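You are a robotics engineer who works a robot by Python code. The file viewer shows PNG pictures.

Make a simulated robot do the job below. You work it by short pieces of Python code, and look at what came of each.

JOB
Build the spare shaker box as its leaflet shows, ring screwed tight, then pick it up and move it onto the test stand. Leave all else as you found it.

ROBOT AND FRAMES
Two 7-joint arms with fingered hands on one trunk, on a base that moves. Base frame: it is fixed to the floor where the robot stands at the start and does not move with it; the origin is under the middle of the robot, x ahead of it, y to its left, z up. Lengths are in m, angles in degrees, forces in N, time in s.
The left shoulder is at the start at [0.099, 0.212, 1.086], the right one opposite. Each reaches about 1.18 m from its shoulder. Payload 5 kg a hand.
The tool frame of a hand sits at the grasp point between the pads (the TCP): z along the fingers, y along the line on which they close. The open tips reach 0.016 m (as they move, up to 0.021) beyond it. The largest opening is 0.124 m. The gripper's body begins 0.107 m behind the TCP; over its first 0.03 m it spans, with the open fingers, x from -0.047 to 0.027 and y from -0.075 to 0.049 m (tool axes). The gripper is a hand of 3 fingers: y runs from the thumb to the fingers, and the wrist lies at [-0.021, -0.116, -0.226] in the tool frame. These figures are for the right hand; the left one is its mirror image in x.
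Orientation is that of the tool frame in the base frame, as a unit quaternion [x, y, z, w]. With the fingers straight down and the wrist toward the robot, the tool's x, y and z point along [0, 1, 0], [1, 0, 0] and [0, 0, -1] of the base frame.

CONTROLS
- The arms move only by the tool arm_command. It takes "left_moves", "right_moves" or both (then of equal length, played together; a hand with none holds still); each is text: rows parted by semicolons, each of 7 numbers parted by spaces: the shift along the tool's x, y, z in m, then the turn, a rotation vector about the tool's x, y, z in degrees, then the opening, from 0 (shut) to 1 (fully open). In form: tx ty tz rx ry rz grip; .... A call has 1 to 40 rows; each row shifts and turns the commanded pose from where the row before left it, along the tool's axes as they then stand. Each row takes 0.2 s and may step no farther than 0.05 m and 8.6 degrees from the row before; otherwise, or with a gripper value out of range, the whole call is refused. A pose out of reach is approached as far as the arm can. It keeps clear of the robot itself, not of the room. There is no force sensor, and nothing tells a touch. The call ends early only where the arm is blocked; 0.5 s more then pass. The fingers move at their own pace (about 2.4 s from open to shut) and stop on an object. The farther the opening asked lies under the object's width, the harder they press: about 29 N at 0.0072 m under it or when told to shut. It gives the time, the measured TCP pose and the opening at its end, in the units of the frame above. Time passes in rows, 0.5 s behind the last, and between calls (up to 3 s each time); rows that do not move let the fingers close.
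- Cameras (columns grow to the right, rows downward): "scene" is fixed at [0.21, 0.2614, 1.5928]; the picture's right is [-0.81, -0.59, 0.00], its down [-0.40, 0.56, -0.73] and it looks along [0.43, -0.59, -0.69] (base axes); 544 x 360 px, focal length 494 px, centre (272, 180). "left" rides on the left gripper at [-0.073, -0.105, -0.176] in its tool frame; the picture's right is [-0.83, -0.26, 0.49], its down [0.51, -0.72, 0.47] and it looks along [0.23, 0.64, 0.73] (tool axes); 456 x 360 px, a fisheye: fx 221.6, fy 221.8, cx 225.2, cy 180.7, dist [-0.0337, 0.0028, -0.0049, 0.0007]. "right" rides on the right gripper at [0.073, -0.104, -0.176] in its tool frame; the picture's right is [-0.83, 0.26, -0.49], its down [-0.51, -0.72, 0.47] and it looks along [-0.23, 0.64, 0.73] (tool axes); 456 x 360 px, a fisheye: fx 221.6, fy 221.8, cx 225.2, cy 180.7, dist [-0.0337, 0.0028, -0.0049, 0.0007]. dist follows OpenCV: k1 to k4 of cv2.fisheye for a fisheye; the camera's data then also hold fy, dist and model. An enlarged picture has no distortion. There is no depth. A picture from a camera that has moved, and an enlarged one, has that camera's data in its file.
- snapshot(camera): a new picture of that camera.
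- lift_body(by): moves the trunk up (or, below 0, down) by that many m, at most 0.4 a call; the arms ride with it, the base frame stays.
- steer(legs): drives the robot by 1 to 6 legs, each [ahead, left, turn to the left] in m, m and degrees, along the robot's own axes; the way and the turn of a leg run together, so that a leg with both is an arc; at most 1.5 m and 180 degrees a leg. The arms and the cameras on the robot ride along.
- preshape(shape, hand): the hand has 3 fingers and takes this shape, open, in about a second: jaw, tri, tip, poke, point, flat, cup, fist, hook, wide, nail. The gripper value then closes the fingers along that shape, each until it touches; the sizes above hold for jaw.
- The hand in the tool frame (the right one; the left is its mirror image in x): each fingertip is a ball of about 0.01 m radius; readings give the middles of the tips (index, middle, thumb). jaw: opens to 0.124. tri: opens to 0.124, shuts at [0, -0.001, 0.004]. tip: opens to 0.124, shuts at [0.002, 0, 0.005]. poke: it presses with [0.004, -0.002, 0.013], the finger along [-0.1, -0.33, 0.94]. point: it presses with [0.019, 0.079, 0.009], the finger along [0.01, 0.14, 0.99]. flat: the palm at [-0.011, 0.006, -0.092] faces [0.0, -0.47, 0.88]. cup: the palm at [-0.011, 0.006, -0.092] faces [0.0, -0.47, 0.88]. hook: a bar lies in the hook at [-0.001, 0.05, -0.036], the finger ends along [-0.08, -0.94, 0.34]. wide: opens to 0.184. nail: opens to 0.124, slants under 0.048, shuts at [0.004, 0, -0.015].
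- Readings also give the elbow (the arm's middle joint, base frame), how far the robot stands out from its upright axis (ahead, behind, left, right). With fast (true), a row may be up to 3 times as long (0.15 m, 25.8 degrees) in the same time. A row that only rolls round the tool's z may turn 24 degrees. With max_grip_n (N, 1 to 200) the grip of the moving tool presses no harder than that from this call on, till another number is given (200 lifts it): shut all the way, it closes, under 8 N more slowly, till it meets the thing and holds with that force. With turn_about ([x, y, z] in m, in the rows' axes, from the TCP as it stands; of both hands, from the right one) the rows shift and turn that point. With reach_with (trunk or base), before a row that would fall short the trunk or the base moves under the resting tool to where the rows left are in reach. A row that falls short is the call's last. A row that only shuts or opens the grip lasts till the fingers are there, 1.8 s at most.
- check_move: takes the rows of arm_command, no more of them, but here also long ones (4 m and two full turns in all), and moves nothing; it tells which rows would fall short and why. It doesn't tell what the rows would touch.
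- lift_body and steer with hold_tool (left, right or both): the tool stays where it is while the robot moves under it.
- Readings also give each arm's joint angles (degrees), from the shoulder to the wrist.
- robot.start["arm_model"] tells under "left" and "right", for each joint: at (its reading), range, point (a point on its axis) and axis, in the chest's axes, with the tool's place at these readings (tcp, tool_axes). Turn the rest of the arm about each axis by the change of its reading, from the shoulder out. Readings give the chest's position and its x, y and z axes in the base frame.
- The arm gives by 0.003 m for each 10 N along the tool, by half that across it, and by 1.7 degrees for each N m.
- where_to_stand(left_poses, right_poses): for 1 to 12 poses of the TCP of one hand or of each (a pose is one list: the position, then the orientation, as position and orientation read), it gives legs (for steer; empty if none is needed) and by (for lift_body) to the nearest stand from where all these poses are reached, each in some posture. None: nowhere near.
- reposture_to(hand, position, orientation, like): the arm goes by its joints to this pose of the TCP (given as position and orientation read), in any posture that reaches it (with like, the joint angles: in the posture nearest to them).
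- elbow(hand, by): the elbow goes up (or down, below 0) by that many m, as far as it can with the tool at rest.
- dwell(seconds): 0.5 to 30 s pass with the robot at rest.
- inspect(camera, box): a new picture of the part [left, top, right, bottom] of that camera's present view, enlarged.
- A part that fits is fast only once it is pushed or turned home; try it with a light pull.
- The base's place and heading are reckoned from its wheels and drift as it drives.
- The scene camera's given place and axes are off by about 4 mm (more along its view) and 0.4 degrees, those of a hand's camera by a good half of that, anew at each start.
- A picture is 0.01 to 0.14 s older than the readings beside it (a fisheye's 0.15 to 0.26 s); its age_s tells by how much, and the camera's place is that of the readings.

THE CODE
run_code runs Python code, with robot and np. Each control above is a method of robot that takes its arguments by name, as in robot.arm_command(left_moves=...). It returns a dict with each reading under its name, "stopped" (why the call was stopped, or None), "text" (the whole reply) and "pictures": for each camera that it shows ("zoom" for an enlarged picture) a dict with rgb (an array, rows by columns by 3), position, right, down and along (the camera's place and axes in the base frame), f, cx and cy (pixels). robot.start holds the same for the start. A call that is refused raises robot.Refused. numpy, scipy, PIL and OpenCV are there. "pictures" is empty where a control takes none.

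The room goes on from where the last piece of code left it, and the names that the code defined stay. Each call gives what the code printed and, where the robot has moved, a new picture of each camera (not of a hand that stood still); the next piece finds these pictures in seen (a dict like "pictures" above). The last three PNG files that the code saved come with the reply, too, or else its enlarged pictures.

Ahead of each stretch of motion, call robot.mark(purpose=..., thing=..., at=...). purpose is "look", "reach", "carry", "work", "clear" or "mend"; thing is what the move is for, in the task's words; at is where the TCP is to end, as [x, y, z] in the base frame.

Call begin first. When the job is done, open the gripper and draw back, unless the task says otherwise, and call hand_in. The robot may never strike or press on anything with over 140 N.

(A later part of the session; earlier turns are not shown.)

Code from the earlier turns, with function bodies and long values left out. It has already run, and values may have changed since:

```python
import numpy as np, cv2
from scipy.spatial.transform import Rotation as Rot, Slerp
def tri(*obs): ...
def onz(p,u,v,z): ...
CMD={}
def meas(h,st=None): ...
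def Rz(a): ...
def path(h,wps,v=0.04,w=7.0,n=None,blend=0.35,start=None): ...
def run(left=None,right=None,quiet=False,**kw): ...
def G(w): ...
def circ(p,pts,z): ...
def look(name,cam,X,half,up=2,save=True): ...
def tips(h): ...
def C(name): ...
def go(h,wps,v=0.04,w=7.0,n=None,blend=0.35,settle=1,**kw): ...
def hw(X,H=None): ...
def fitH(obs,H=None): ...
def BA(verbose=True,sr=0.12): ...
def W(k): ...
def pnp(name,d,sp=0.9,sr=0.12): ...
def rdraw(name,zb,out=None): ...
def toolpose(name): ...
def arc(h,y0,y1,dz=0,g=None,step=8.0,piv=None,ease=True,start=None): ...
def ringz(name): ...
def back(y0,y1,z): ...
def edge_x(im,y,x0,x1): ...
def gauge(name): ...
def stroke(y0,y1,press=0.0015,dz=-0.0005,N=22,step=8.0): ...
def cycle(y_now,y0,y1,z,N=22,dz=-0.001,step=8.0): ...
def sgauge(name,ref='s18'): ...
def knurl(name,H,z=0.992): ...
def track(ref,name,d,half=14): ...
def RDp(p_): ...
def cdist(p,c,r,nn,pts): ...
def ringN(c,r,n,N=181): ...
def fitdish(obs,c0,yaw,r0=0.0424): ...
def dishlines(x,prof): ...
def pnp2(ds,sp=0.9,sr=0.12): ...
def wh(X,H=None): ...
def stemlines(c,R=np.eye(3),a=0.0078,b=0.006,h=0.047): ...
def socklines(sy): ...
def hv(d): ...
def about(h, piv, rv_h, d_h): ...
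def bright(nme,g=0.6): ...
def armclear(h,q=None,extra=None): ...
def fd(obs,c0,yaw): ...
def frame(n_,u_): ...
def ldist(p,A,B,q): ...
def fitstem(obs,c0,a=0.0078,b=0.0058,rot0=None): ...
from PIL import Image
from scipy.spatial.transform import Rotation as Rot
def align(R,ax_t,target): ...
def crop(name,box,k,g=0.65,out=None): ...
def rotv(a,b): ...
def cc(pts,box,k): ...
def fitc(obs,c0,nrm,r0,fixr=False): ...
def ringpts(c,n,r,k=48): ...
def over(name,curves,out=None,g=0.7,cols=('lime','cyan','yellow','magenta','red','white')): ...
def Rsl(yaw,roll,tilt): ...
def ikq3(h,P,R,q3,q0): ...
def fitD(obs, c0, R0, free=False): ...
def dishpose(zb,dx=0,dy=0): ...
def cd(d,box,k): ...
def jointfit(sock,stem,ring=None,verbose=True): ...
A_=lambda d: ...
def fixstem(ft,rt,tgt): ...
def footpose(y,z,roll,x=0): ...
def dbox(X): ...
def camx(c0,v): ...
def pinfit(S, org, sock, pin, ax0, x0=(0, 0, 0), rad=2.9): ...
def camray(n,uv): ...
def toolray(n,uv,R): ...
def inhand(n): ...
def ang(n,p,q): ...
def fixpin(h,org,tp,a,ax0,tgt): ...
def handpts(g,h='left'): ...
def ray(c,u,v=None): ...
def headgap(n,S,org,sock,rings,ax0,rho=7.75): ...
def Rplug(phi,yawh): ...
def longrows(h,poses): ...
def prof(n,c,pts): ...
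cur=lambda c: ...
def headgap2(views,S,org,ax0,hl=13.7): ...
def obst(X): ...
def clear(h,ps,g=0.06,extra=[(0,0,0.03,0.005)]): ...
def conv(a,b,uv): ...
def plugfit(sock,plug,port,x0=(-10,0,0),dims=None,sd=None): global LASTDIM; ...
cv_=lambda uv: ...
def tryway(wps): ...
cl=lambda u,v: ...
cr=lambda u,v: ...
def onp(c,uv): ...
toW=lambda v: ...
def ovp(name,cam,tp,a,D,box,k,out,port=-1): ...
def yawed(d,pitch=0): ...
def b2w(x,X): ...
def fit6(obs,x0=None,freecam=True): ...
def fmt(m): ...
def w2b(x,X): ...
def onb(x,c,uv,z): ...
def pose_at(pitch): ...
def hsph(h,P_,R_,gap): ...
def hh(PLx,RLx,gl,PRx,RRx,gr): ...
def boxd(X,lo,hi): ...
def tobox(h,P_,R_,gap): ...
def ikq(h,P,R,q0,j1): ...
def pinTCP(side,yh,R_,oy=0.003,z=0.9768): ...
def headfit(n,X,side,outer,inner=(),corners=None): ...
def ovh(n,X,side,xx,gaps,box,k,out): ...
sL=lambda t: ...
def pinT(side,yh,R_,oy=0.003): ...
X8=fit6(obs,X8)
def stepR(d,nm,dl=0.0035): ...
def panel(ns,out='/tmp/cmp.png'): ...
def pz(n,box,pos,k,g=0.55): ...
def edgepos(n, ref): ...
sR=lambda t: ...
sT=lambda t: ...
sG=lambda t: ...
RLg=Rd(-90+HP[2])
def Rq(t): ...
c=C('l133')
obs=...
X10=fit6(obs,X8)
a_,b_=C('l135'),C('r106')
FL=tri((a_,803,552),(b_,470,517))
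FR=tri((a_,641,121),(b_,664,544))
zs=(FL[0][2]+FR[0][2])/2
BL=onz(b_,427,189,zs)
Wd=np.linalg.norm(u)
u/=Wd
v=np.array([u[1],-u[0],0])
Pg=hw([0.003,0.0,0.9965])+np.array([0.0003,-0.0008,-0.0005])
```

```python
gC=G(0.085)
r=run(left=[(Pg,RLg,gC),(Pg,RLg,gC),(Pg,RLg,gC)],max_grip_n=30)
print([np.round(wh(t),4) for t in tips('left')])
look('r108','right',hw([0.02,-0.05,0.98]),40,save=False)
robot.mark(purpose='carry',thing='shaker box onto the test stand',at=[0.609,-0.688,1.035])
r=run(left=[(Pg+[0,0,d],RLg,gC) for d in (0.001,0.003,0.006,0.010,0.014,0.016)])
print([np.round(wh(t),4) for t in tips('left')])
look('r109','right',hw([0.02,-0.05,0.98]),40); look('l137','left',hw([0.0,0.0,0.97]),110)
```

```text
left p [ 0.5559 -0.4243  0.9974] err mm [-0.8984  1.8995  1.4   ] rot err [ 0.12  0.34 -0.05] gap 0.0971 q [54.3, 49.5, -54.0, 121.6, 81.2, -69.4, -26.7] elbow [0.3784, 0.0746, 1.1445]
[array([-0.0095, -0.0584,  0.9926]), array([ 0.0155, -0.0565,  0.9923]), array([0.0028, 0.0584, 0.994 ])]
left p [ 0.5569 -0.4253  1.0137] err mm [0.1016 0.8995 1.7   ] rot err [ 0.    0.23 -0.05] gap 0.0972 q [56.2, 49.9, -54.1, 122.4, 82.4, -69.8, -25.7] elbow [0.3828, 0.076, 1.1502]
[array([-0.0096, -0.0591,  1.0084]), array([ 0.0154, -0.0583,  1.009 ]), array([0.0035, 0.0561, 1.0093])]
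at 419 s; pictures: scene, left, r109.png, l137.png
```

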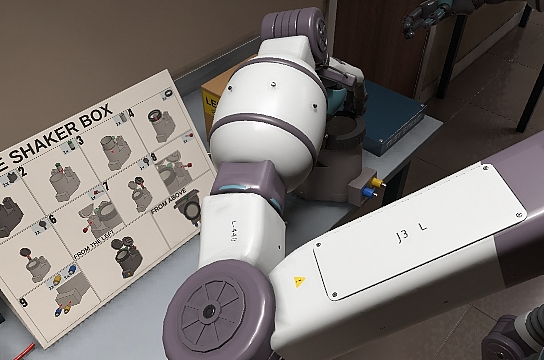

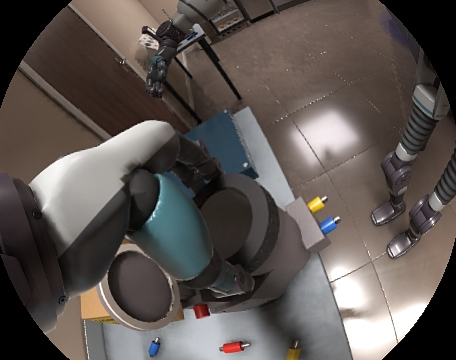

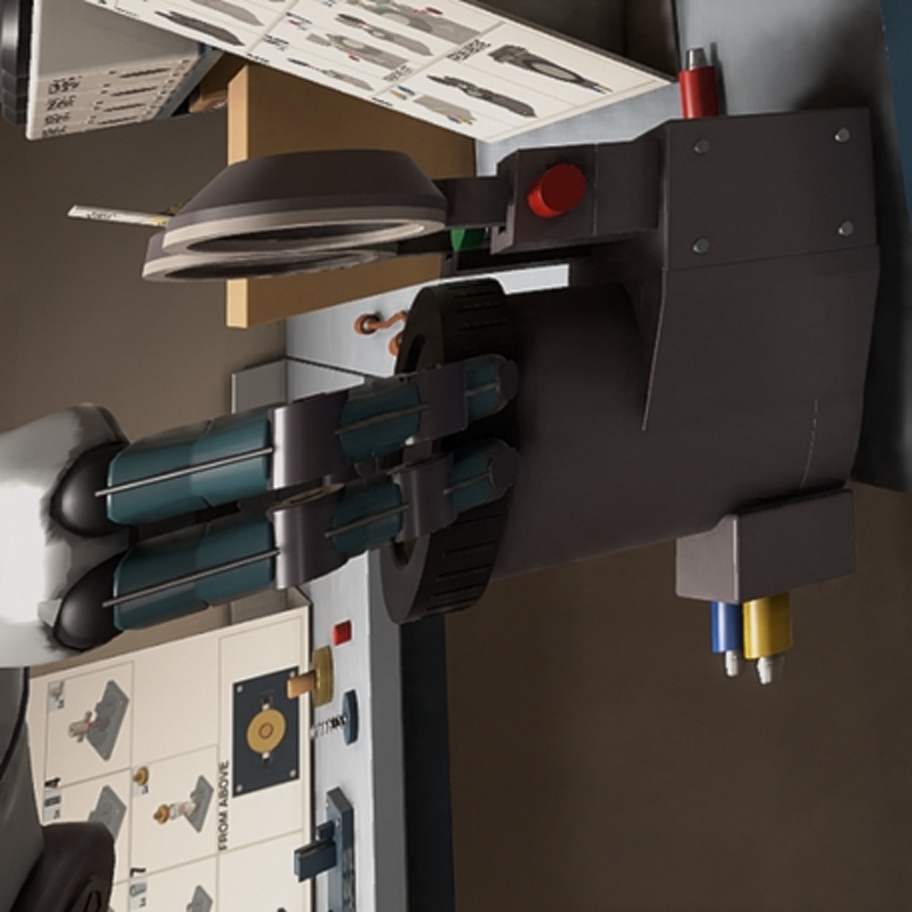

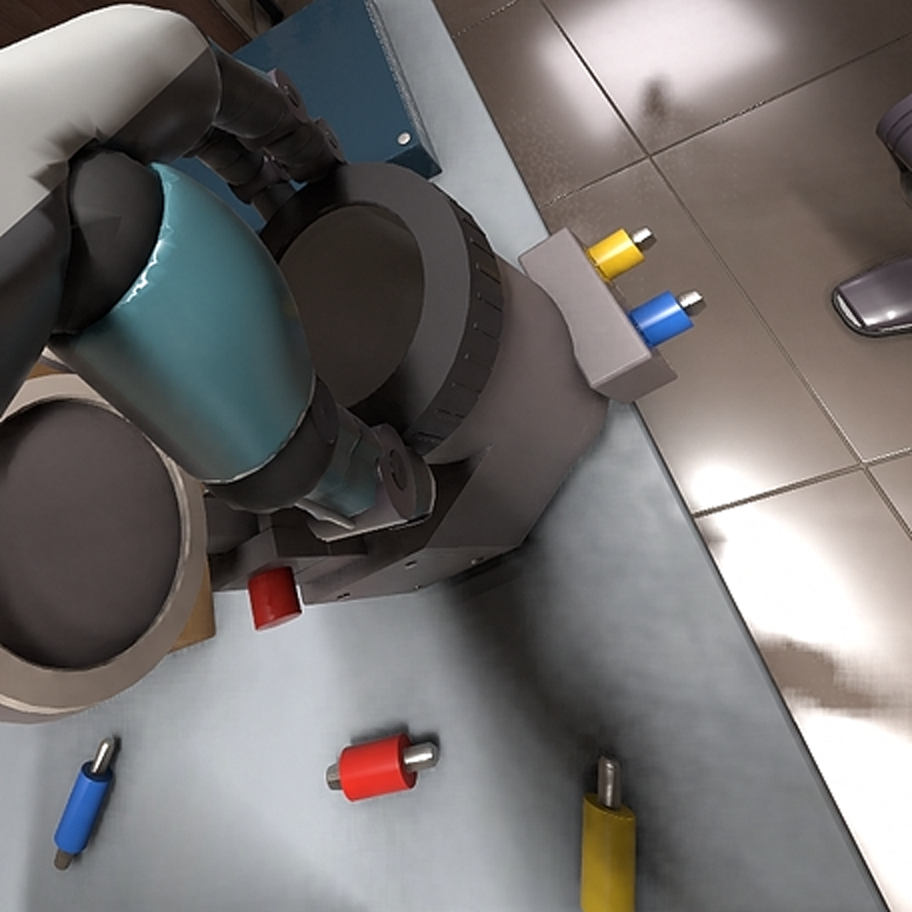

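```python
look('l138','left',hw([-0.08,0,0.9]),36,save=False); look('l139','left',hw([0.06,0.06,0.96]),45,save=False); look('r110','right',hw([0.02,-0.05,0.98]),40,save=False)
for n in('l138','l139','r110'): Image.fromarray((255*(C(n)['rgb']/255.)**0.7).astype('uint8')).save(f'/tmp/{n}.png')
```

```text
at 419 s; pictures: l138.png, l139.png, r110.png
```

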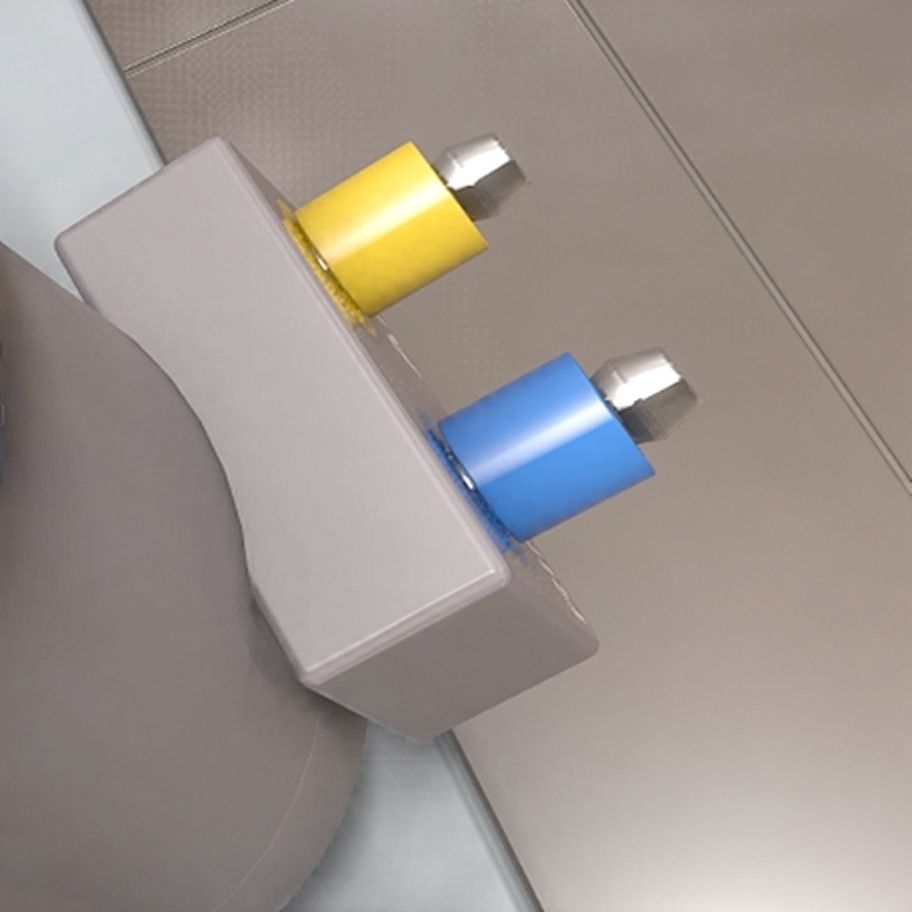

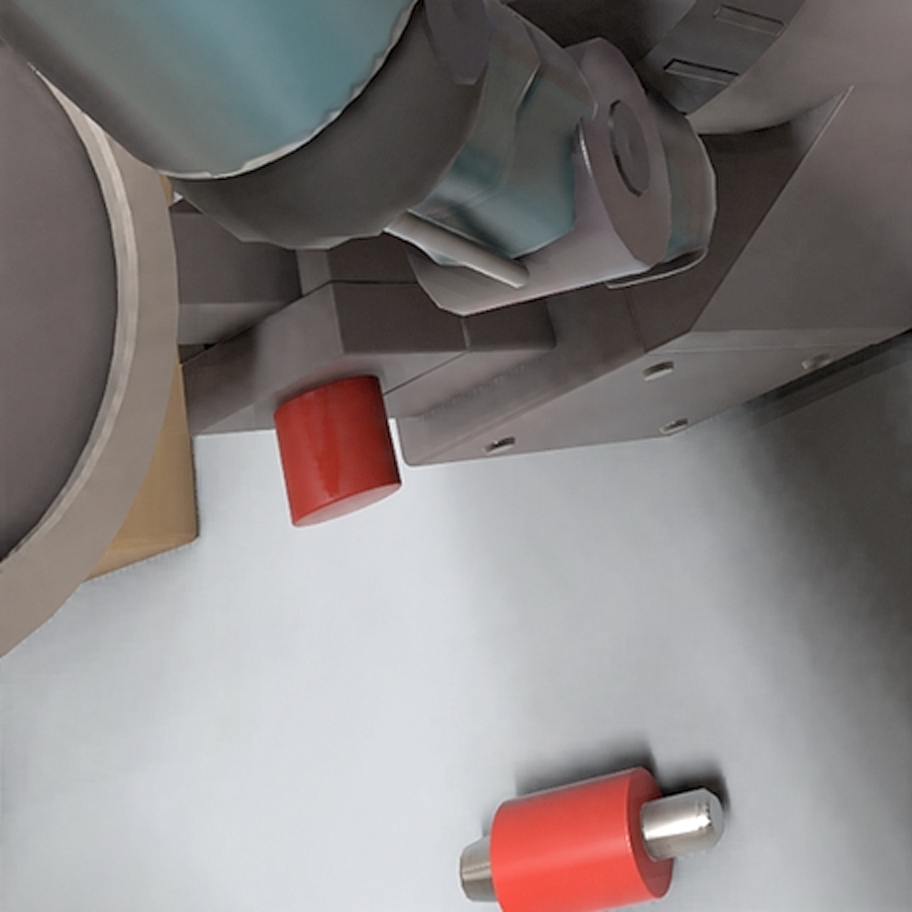

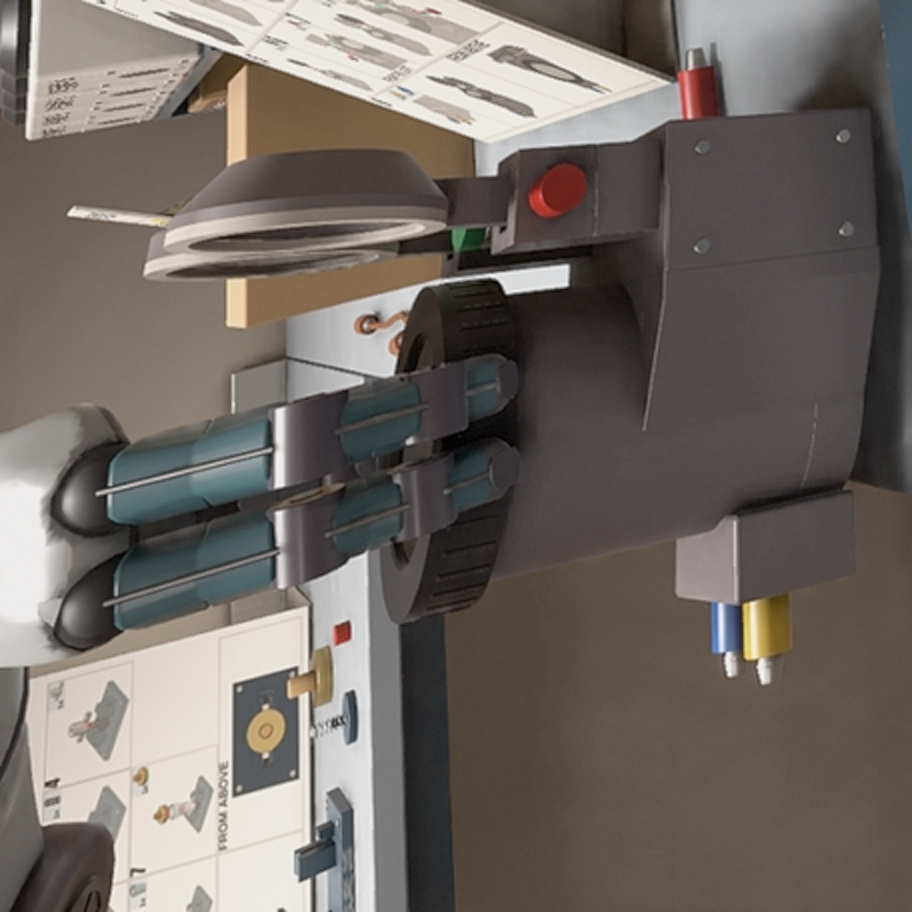

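```python
obs={'l138':{'top-':(222,137),'top+':(509,574),'back+':(301,683),'back-':(54,243),'bot+':(599,649),'bb+':(422,743)},
'l139':{'L-+':(344,353),'Lbot':(555,346),'sc2':(659,371),'sc1':(500,446),'sc3':(675,426),'sc4':(818,362),'Lseam3':(331,282)},
'r110':{'sc1r':(702,147),'sc2r':(702,246),'sc3r':(843,136),'sc4r':(845,229)}}
X11=fit6(obs,X10)
def rep(X):
    for k,v in {'back bot L':[0.094,0.067,0.851],'back bot R':[0.094,-0.067,0.851],'front bot':[-0.068,0,0.851],'ring c':[0,0,0.993]}.items(): print(k,np.round(b2w(X,v),4))
    print([np.round(w2b(X,t),4) for t in tips('left')])
rep(X11)
```

```text
pose [ 533.8 -425.   869.1    0.6    8.2   -1.7] res [-0.1  0.1 -0.3 -0.   0.  -0.2 -0.6  0.1 -0.5  0.4  0.8 -0.1  0.5 -0.5  0.1  0.3 -0.2 -0.2  0.  -0.   0.2  0.2 -0.1  0.2 -0.  -0.2  0.3 -0.4 -0.3  0.1 -0.1
  0.1 -0.   0.3  0.1 -0.1 -0.   0.3  0.  -0.1  0.1  0.1  0.1  0.1 -0.1  0.1 -0.1 -0.3 -0.2 -0.   0.4  0.2]
back bot L [ 0.629  -0.3608  0.8564]
back bot R [ 0.6247 -0.4947  0.8551]
front bot [ 0.4666 -0.4229  0.8788]
ring c [ 0.554  -0.4269  1.0097]
[array([-0.01  , -0.0574,  0.9908]), array([ 0.0147, -0.0567,  0.995 ]), array([0.0032, 0.0577, 0.9925])]
at 419 s; pictures: none, as the robot has not moved
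```

```python
mL=meas('left'); gb=w2b(X11,mL[0]); offL=CMD['left']['p']-mL[0]; print(gb,offL)
YS=-6.5; OS=np.array([0.6058,-0.6882]); ZS=0.8891
edgeS=np.r_[OS+0.094*np.array([np.cos(np.radians(YS)),np.sin(np.radians(YS))]),ZS]
def poseS(pitch,edge=None,yaw=None):
    x=np.array([0,0,0,0,pitch,YS if yaw is None else yaw],float); x[:3]=((edgeS if edge is None else edge)-b2w(x,[0.094,0,0.851]))*1000; return x
RLs=Rz(YS-X11[5])@RLg
Pt_=b2w(poseS(8.2),gb)+offL; print(Pt_)
P0=CMD['left']['p'].copy(); zc=Pt_[2]+0.026; Pend=Pt_+[0,0,0.012]
n=24; sm=lambda u:(lambda t:t*t*(3-2*t))(np.clip(u,0,1)); slS=Slerp([0,1],Rot.from_matrix([RLg,RLs])); ps=[]
for i in range(1,n+1):
    t=i/n; a_=sm((t-0.17)/0.83); P_=P0+(Pend-P0)*a_; P_[2]=P0[2]+(zc-P0[2])*sm(t/0.38)-(zc-Pend[2])*sm((t-0.78)/0.22)
    ps.append((P_,slS([a_]).as_matrix()[0],gC))
print(np.round([p_[0] for p_ in ps[::2]],3).tolist())
print(robot.check_move(left_moves=longrows('left',[(p_[0],p_[1]) for p_ in ps]+[(b2w(poseS(0),gb),RLs)]))['text'][:100])
print('hands apart',hh(Pend,RLs,0.097,*meas('right'),0.03))
```

```text
[0.0023 0.0018 0.9974] [-0.0001 -0.0009 -0.0017]
[ 0.6298 -0.6901  1.0454]
[[0.557, -0.426, 1.014], [0.557, -0.426, 1.027], [0.557, -0.428, 1.046], [0.561, -0.442, 1.063], [0.568, -0.467, 1.071], [0.577, -0.5, 1.071], [0.588, -0.538, 1.071], [0.599, -0.577, 1.071], [0.609, -0.615, 1.071], [0.618, -0.649, 1.071], [0.625, -0.674, 1.066], [0.629, -0.688, 1.059]]
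every row is in reach
left fingertips at the last pose, as now bent (base frame): [[0.588, -0.743, 1
hands apart 0.16171231301418187
at 419 s; pictures: scene
```

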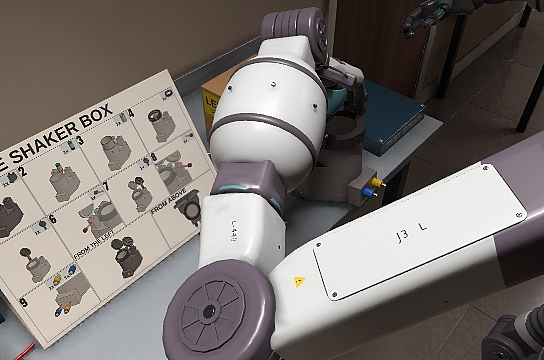

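```python
robot.mark(purpose='carry',thing='shaker box onto the test stand',at=[float(v) for v in b2w(poseS(0),gb)])
r=run(left=ps+[ps[-1]])
Xe=poseS(8.2); Xe[2]+=12
look('l140','left',b2w(Xe,[-0.08,0,0.879]),36,save=False); look('l141','left',b2w(Xe,[0.06,0.06,0.96]),45,save=False); look('r111','right',b2w(Xe,[0.02,-0.06,0.95]),85,save=False)
for n in('l140','l141','r111'): Image.fromarray((255*(C(n)['rgb']/255.)**0.7).astype('uint8')).save(f'/tmp/{n}.png')
```

```text
left p [ 0.6292 -0.689   1.0564] err mm [-0.6472  1.0693 -0.9814] rot err [ 0.13  0.22 -0.21] gap 0.0971 q [71.0, 16.9, -61.9, 97.0, 76.3, -75.5, -21.7] elbow [0.5187, -0.1809, 1.1455]
at 425 s; pictures: scene, left, l140.png, l141.png, r111.png
```

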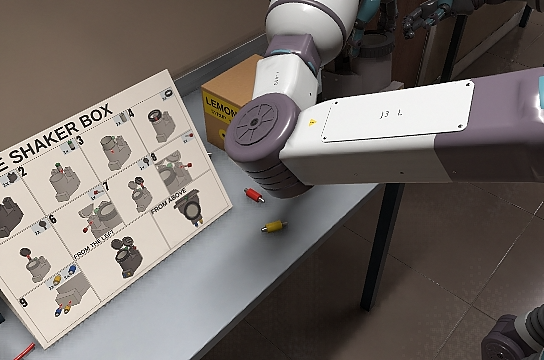

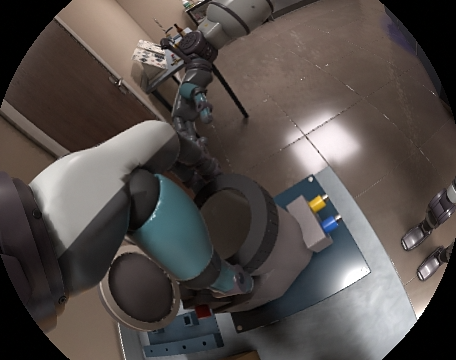

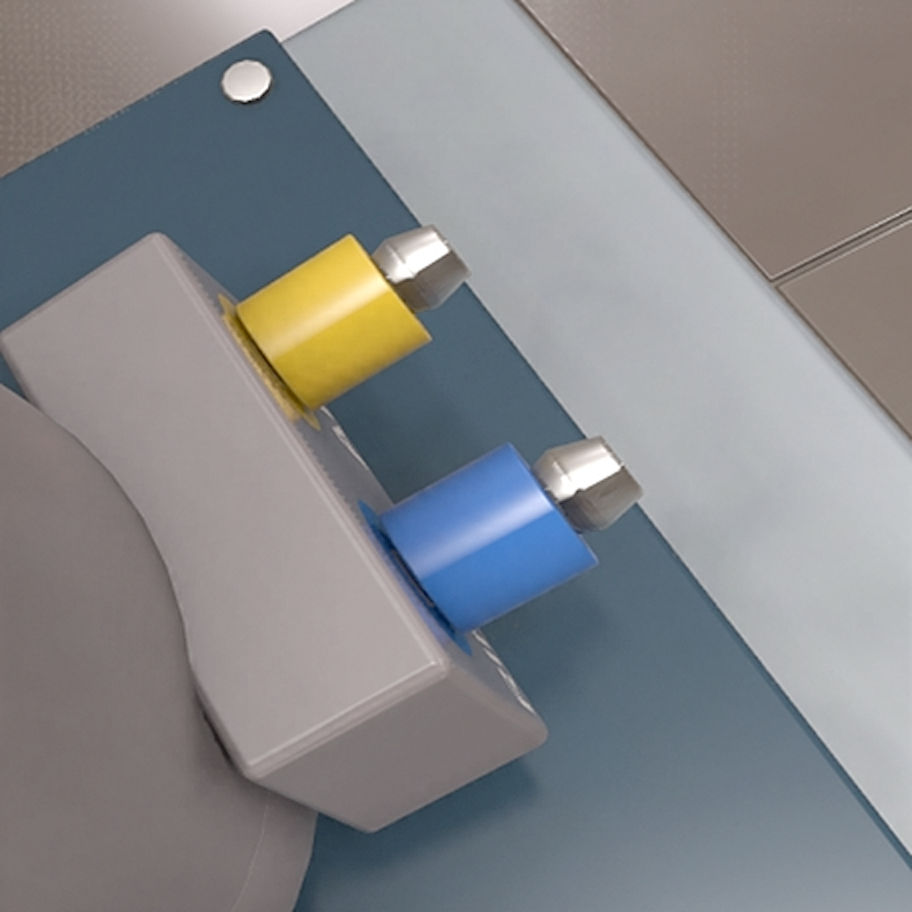

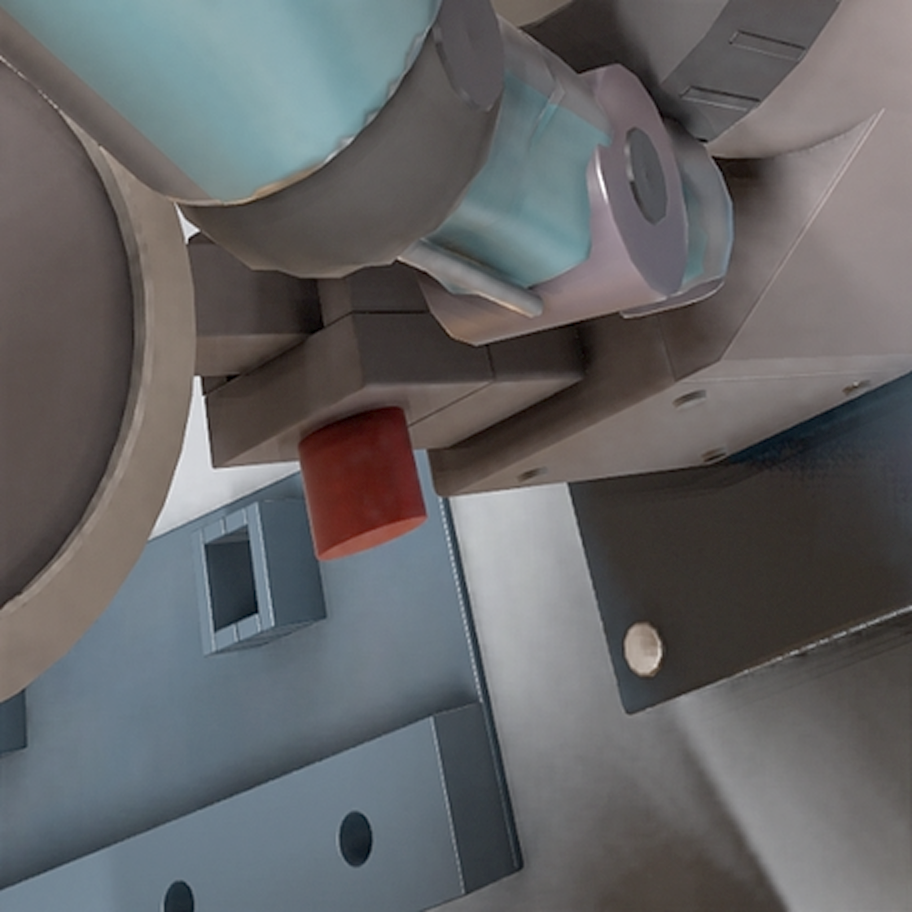

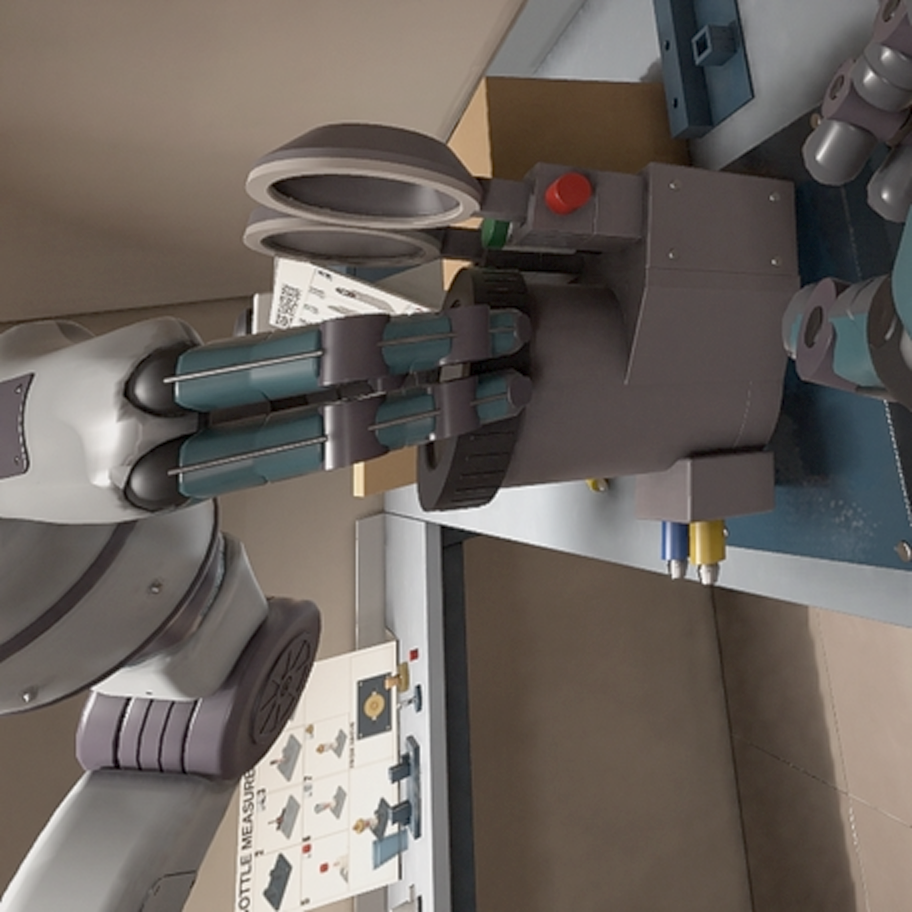

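```python
obs={'l140':{'top-':(160,233),'top+':(448,665),'back+':(246,779),'bot+':(547,736),'bb+':(368,832)},
'l141':{'L-+':(364,385),'Lbot':(584,378),'sc2':(690,398),'sc1':(532,473),'sc3':(714,455),'sc4':(858,387),'Lseam3':(353,314),'L++':(213,466)},
'r111':{'sc1r':(675,185),'sc2r':(672,255),'sc3r':(774,198),'sc4r':(776,261)}}
X12=fit6(obs,Xe); rep(X12)
mL=meas('left'); gb=w2b(X12,mL[0]); offL=CMD['left']['p']-mL[0]; e12=b2w(X12,[0.094,0,0.851]); print(gb,offL,e12,edgeS)
```

```text
pose [ 604.  -686.6  913.     0.4    9.6   -6.7] res [-0.  -0.  -0.4 -0.   0.1 -0.1 -0.2 -0.1 -0.3  0.6  0.4 -0.6 -0.1  0.4  0.2 -0.4 -0.   0.   0.2  0.  -0.   0.   0.1 -0.1  0.3 -0.9 -0.2  0.4 -0.1  0.6  0.
 -0.2  0.   0.1 -0.2  0.3 -0.  -0.1  0.   0.   0.2  0.2 -0.   0.1 -0.4  0.1  0.4 -0.4 -0.  -0.3 -0.   0.6]
back bot L [ 0.704  -0.6309  0.8977]
back bot R [ 0.6881 -0.7639  0.8968]
front bot [ 0.5374 -0.6787  0.9244]
ring c [ 0.6275 -0.6904  1.053 ]
[array([-0.0106, -0.0577,  0.9901]), array([ 0.0142, -0.0565,  0.9941]), array([0.003 , 0.0569, 0.9922])]
[0.0009 0.0016 0.9966] [ 0.0006 -0.0011  0.001 ] [ 0.696  -0.6974  0.8973] [ 0.6992 -0.6988  0.8891]
at 425 s; pictures: none, as the robot has not moved
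```

```python
eS=np.array([e12[0],e12[1],ZS]); off2=np.array([offL[0],offL[1],0.0003])
P0=CMD['left']['p'].copy(); Ptd=b2w(poseS(9.6,eS,-6.7),gb)+off2
ps=[(P0+(Ptd-P0)*f_,RLs,gC) for f_ in (0.15,0.4,0.65,0.85,1.0)]
ps+=[(b2w(poseS(t,eS,-6.7),gb)+off2,RLs,gC) for t in (8.8,7.7,6.4,5.1,3.8,2.6,1.6,0.8,0.3,0.0)]
ps+=[(ps[-1][0]-[0,0,0.0006],RLs,gC)]*2
print(np.round(ps[-1][0],4))
r=run(left=ps)
Xf=poseS(0,eS,-6.7)
look('l142','left',b2w(Xf,[-0.07,0,0.879]),40,save=False); look('l143','left',b2w(Xf,[0.06,0.06,0.96]),45,save=False); look('r112','right',b2w(Xf,[0.02,-0.06,0.93]),75,save=False)
for n in('l142','l143','r112'): Image.fromarray((255*(C(n)['rgb']/255.)**0.7).astype('uint8')).save(f'/tmp/{n}.png')
```

```text
[ 0.6044 -0.686   1.0344]
left p [ 0.6052 -0.6858  1.0376] err mm [0.7564 0.2362 3.205 ] rot err [-0.13 -0.22  0.13] gap 0.0953 q [68.7, 18.1, -62.9, 100.8, 73.7, -74.2, -19.6] elbow [0.5086, -0.1704, 1.133]
at 428 s; pictures: scene, left, l142.png, l143.png, r112.png
```

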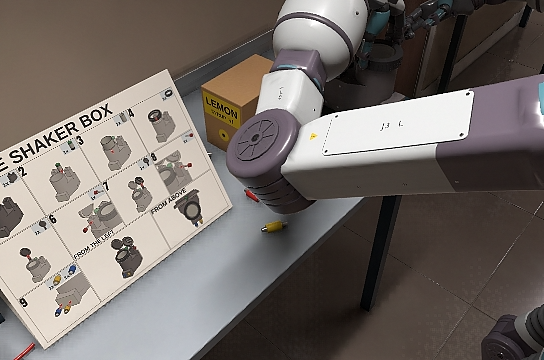

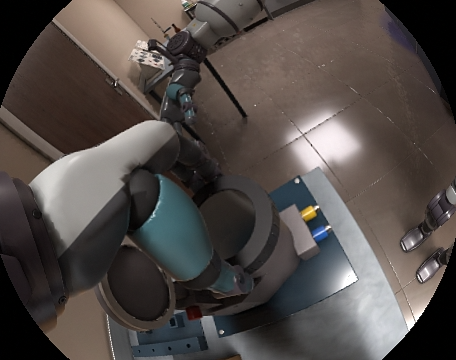

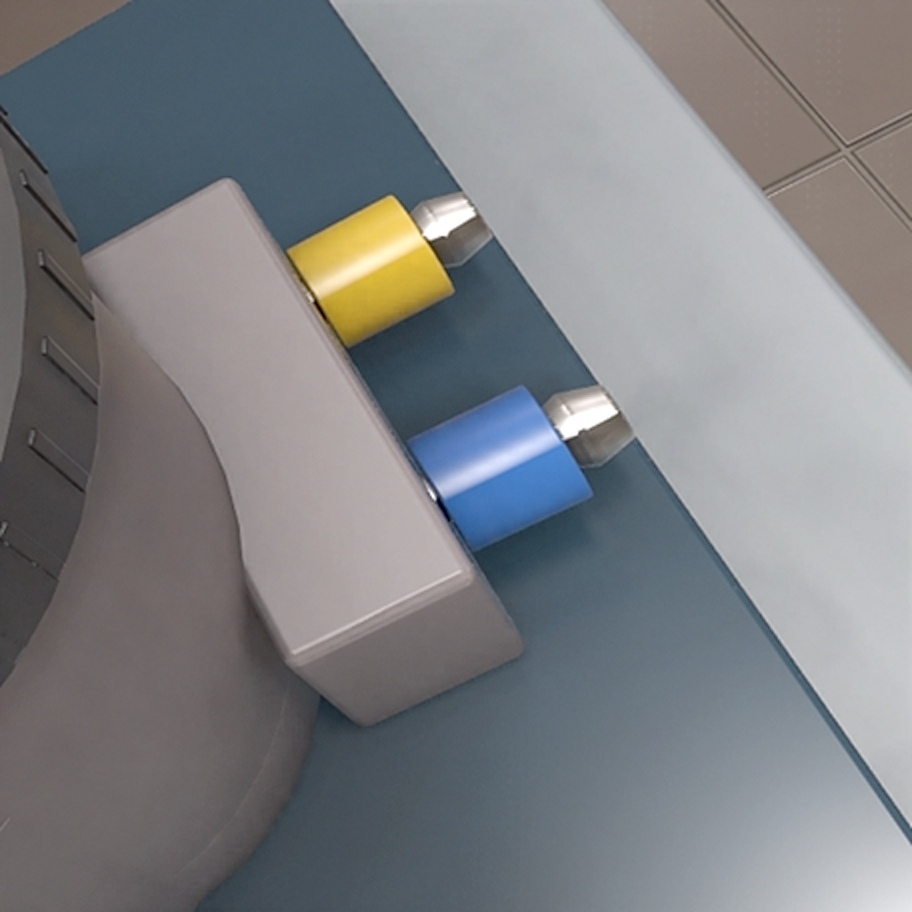

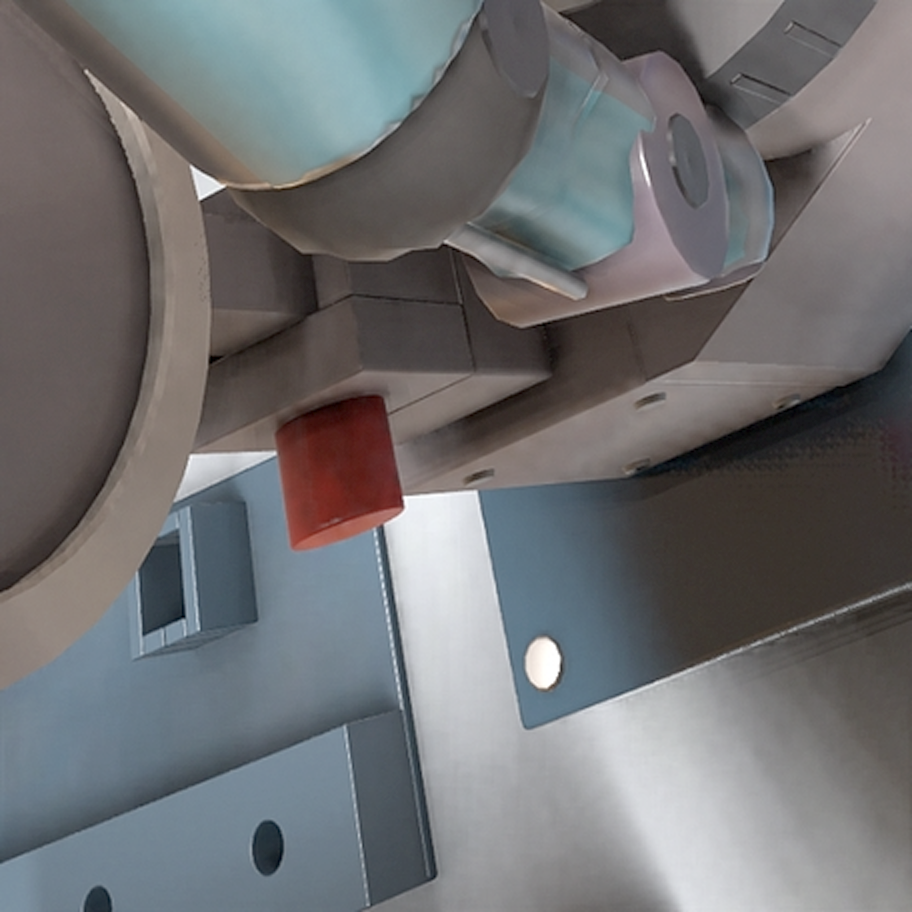

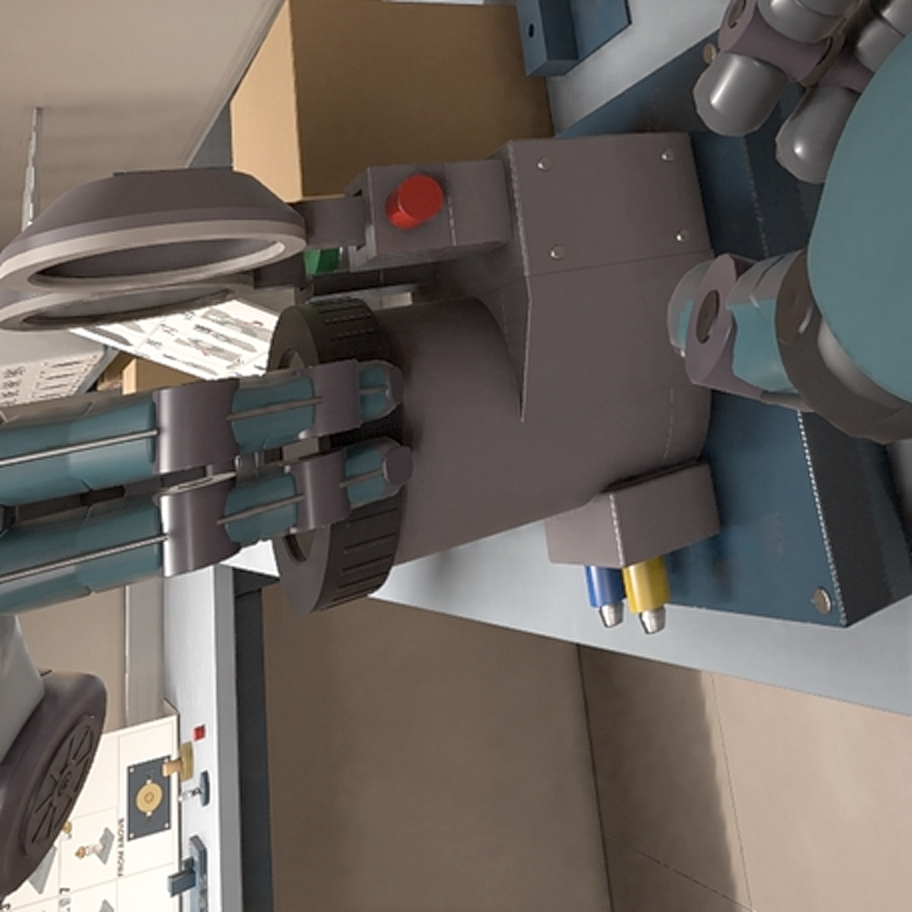

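```python
obs={'l142':{'top-':(234,177),'top+':(473,575),'back+':(289,665),'bot+':(524,653),'bb+':(367,726)},
'l143':{'L-+':(360,371),'Lbot':(551,374),'sc2':(651,402),'sc1':(480,478),'sc3':(638,468),'sc4':(789,403),'Lseam3':(353,296)},
'r112':{'sc1r':(544,164),'sc2r':(558,254),'sc3r':(669,156),'sc4r':(682,237)}}
X13=fit6(obs,Xf); rep(X13)
```

```text
pose [ 602.3 -685.4  892.8    0.2    0.3   -6.8] res [-0.   0.1 -0.3 -0.   0.1 -0.  -0.1  0.1 -0.2  0.5  0.4 -0.4  0.3 -0.  -0.3 -0.1  0.  -0.1  0.2  0.1 -0.1 -0.   0.3 -0.5  0.5 -0.3 -0.2  0.3 -0.2  0.2  0.
 -0.1  0.   0.  -0.5  0.3  0.   0.   0.1  0.1  0.1  0.1  0.2  0.2 -0.4 -0.3 -0.3 -0.1  0.4  0.2]
back bot L [ 0.7035 -0.63    0.8926]
back bot R [ 0.6877 -0.7631  0.8921]
front bot [ 0.5347 -0.6774  0.8931]
ring c [ 0.6029 -0.6861  1.0348]
[array([-0.0095, -0.0579,  0.9911]), array([ 0.0156, -0.0567,  0.9926]), array([0.0036, 0.0582, 0.9914])]
at 428 s; pictures: none, as the robot has not moved
```

```python
Pc=CMD['left']['p'].copy()
robot.mark(purpose='clear',thing='shaker box on the test stand',at=[0.53,-0.50,1.13])
r=run(left=[(Pc,RLs,1.0)],max_grip_n=30)
print([np.round(w2b(X13,t),4) for t in tips('left')])
look('l144','left',b2w(X13,[0.0,0.0,0.97]),110); look('r113','right',b2w(X13,[0.02,-0.06,0.95]),75)
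```

```text
left p [ 0.604  -0.6844  1.0336] err mm [-0.4436  1.6362 -0.795 ] rot err [ 0.12  0.11 -0.1 ] gap 0.123 q [68.5, 18.0, -63.1, 100.6, 73.7, -74.3, -19.7] elbow [0.5092, -0.1705, 1.1316]
[array([-0.0111, -0.0686,  0.9872]), array([ 0.0138, -0.0701,  0.9871]), array([0.0003, 0.0743, 0.9892])]
at 430 s; pictures: scene, left, l144.png, r113.png
```

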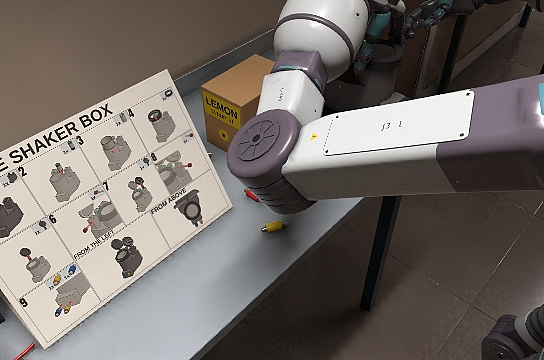

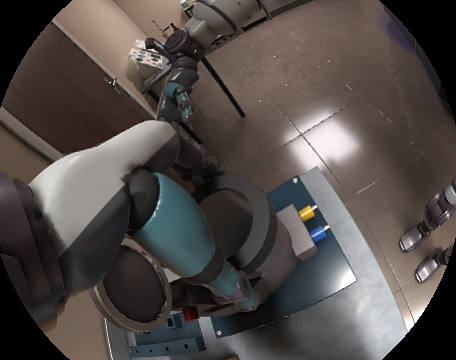

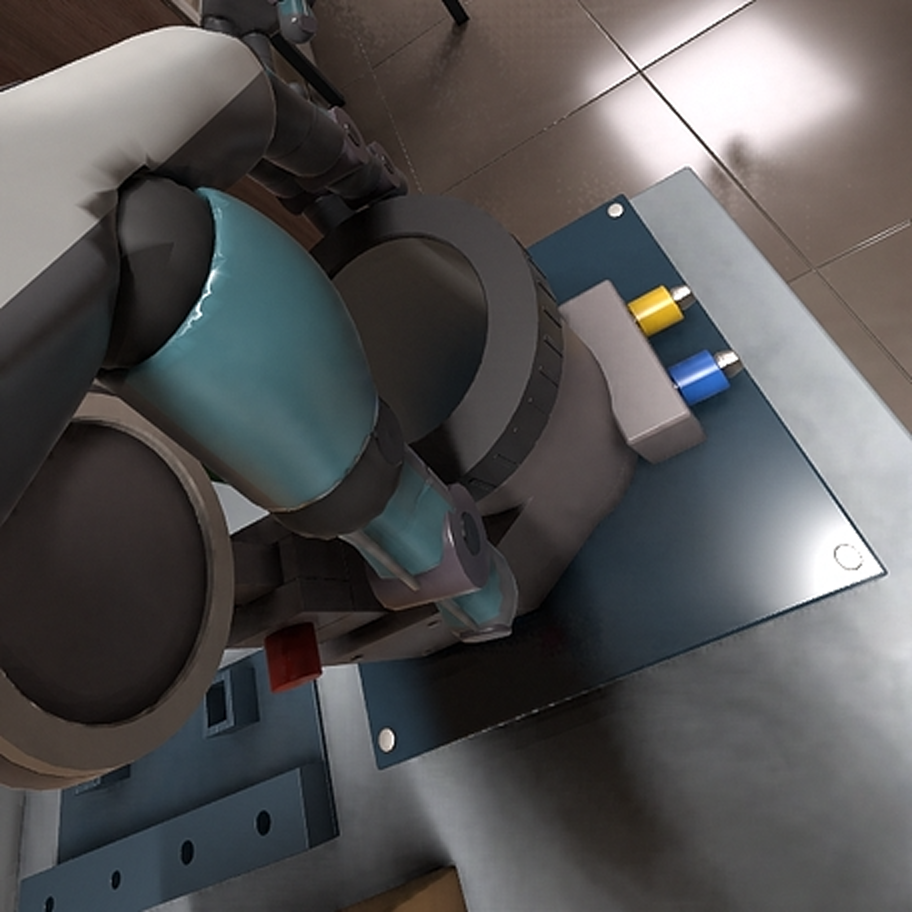

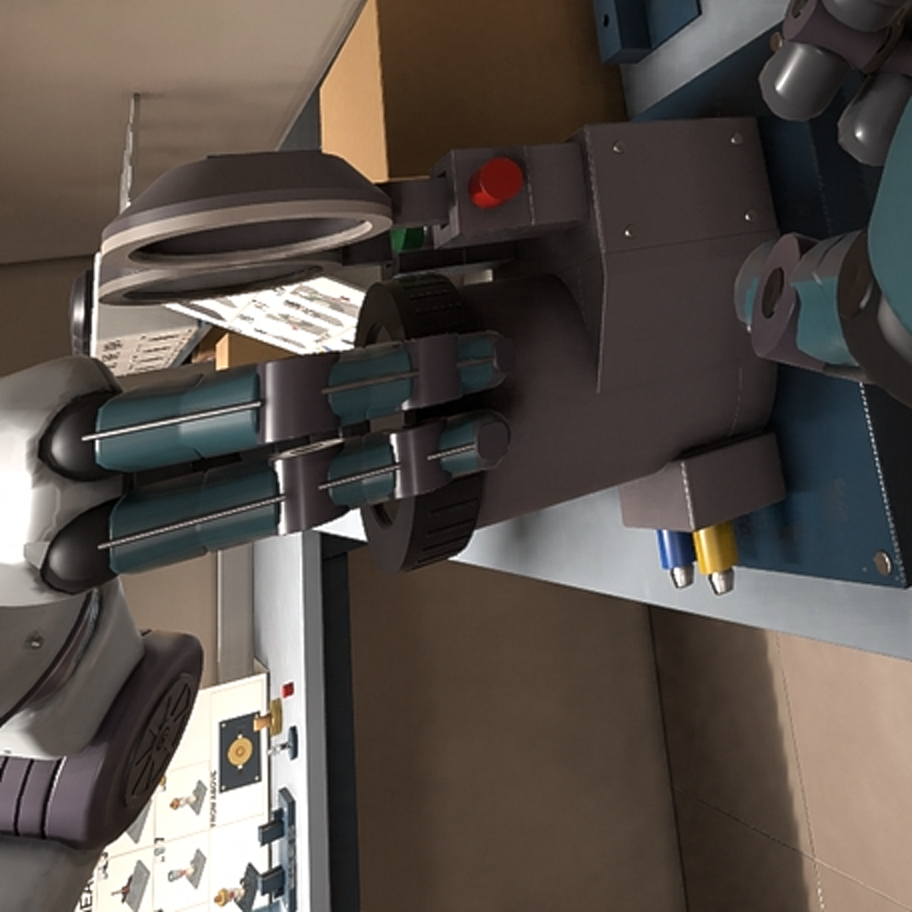

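```python
HP=np.array([X13[0]/1000,X13[1]/1000,X13[5]])
Pf=np.array([0.50,-0.50,1.12])
wl=[(Pc+[-0.001,-0.003,0.015],RLs,1.0),(Pc+[-0.004,-0.003,0.075],RLs,1.0),(Pf,RLs,1.0)]
ps=path('left',wl,v=0.035,w=8)
print(robot.check_move(left_moves=longrows('left',[(p_[0],p_[1]) for p_ in ps]))['text'][:60])
print([min(tobox('left',p_[0]-[0,0,0.038],p_[1],0.124).values()) for p_ in ps])
r=run(left=ps+[ps[-1]]*2)
look('l145','left',b2w(X13,[0.02,0.0,0.97]),62); look('l146','left',b2w(X13,[0.074,0.02,0.976]),30); look('r114','right',b2w(X13,[0.074,-0.065,0.976]),30)
```

```text
every row is in reach
left fingertips at the last pose, as n
[0.0058, 0.0271, 0.0443, 0.0548, 0.0565, 0.0582, 0.0653, 0.0834, 0.1018, 0.1112]
left p [ 0.4995 -0.4987  1.1206] err mm [-0.5  1.3  0.6] rot err [ 0.11 -0.01 -0.1 ] gap 0.123 q [65.6, 40.5, -52.9, 129.2, 84.5, -79.4, -12.3] elbow [0.4532, 0.0082, 1.1634]
at 432 s; pictures: scene, left, l145.png, l146.png, r114.png
```

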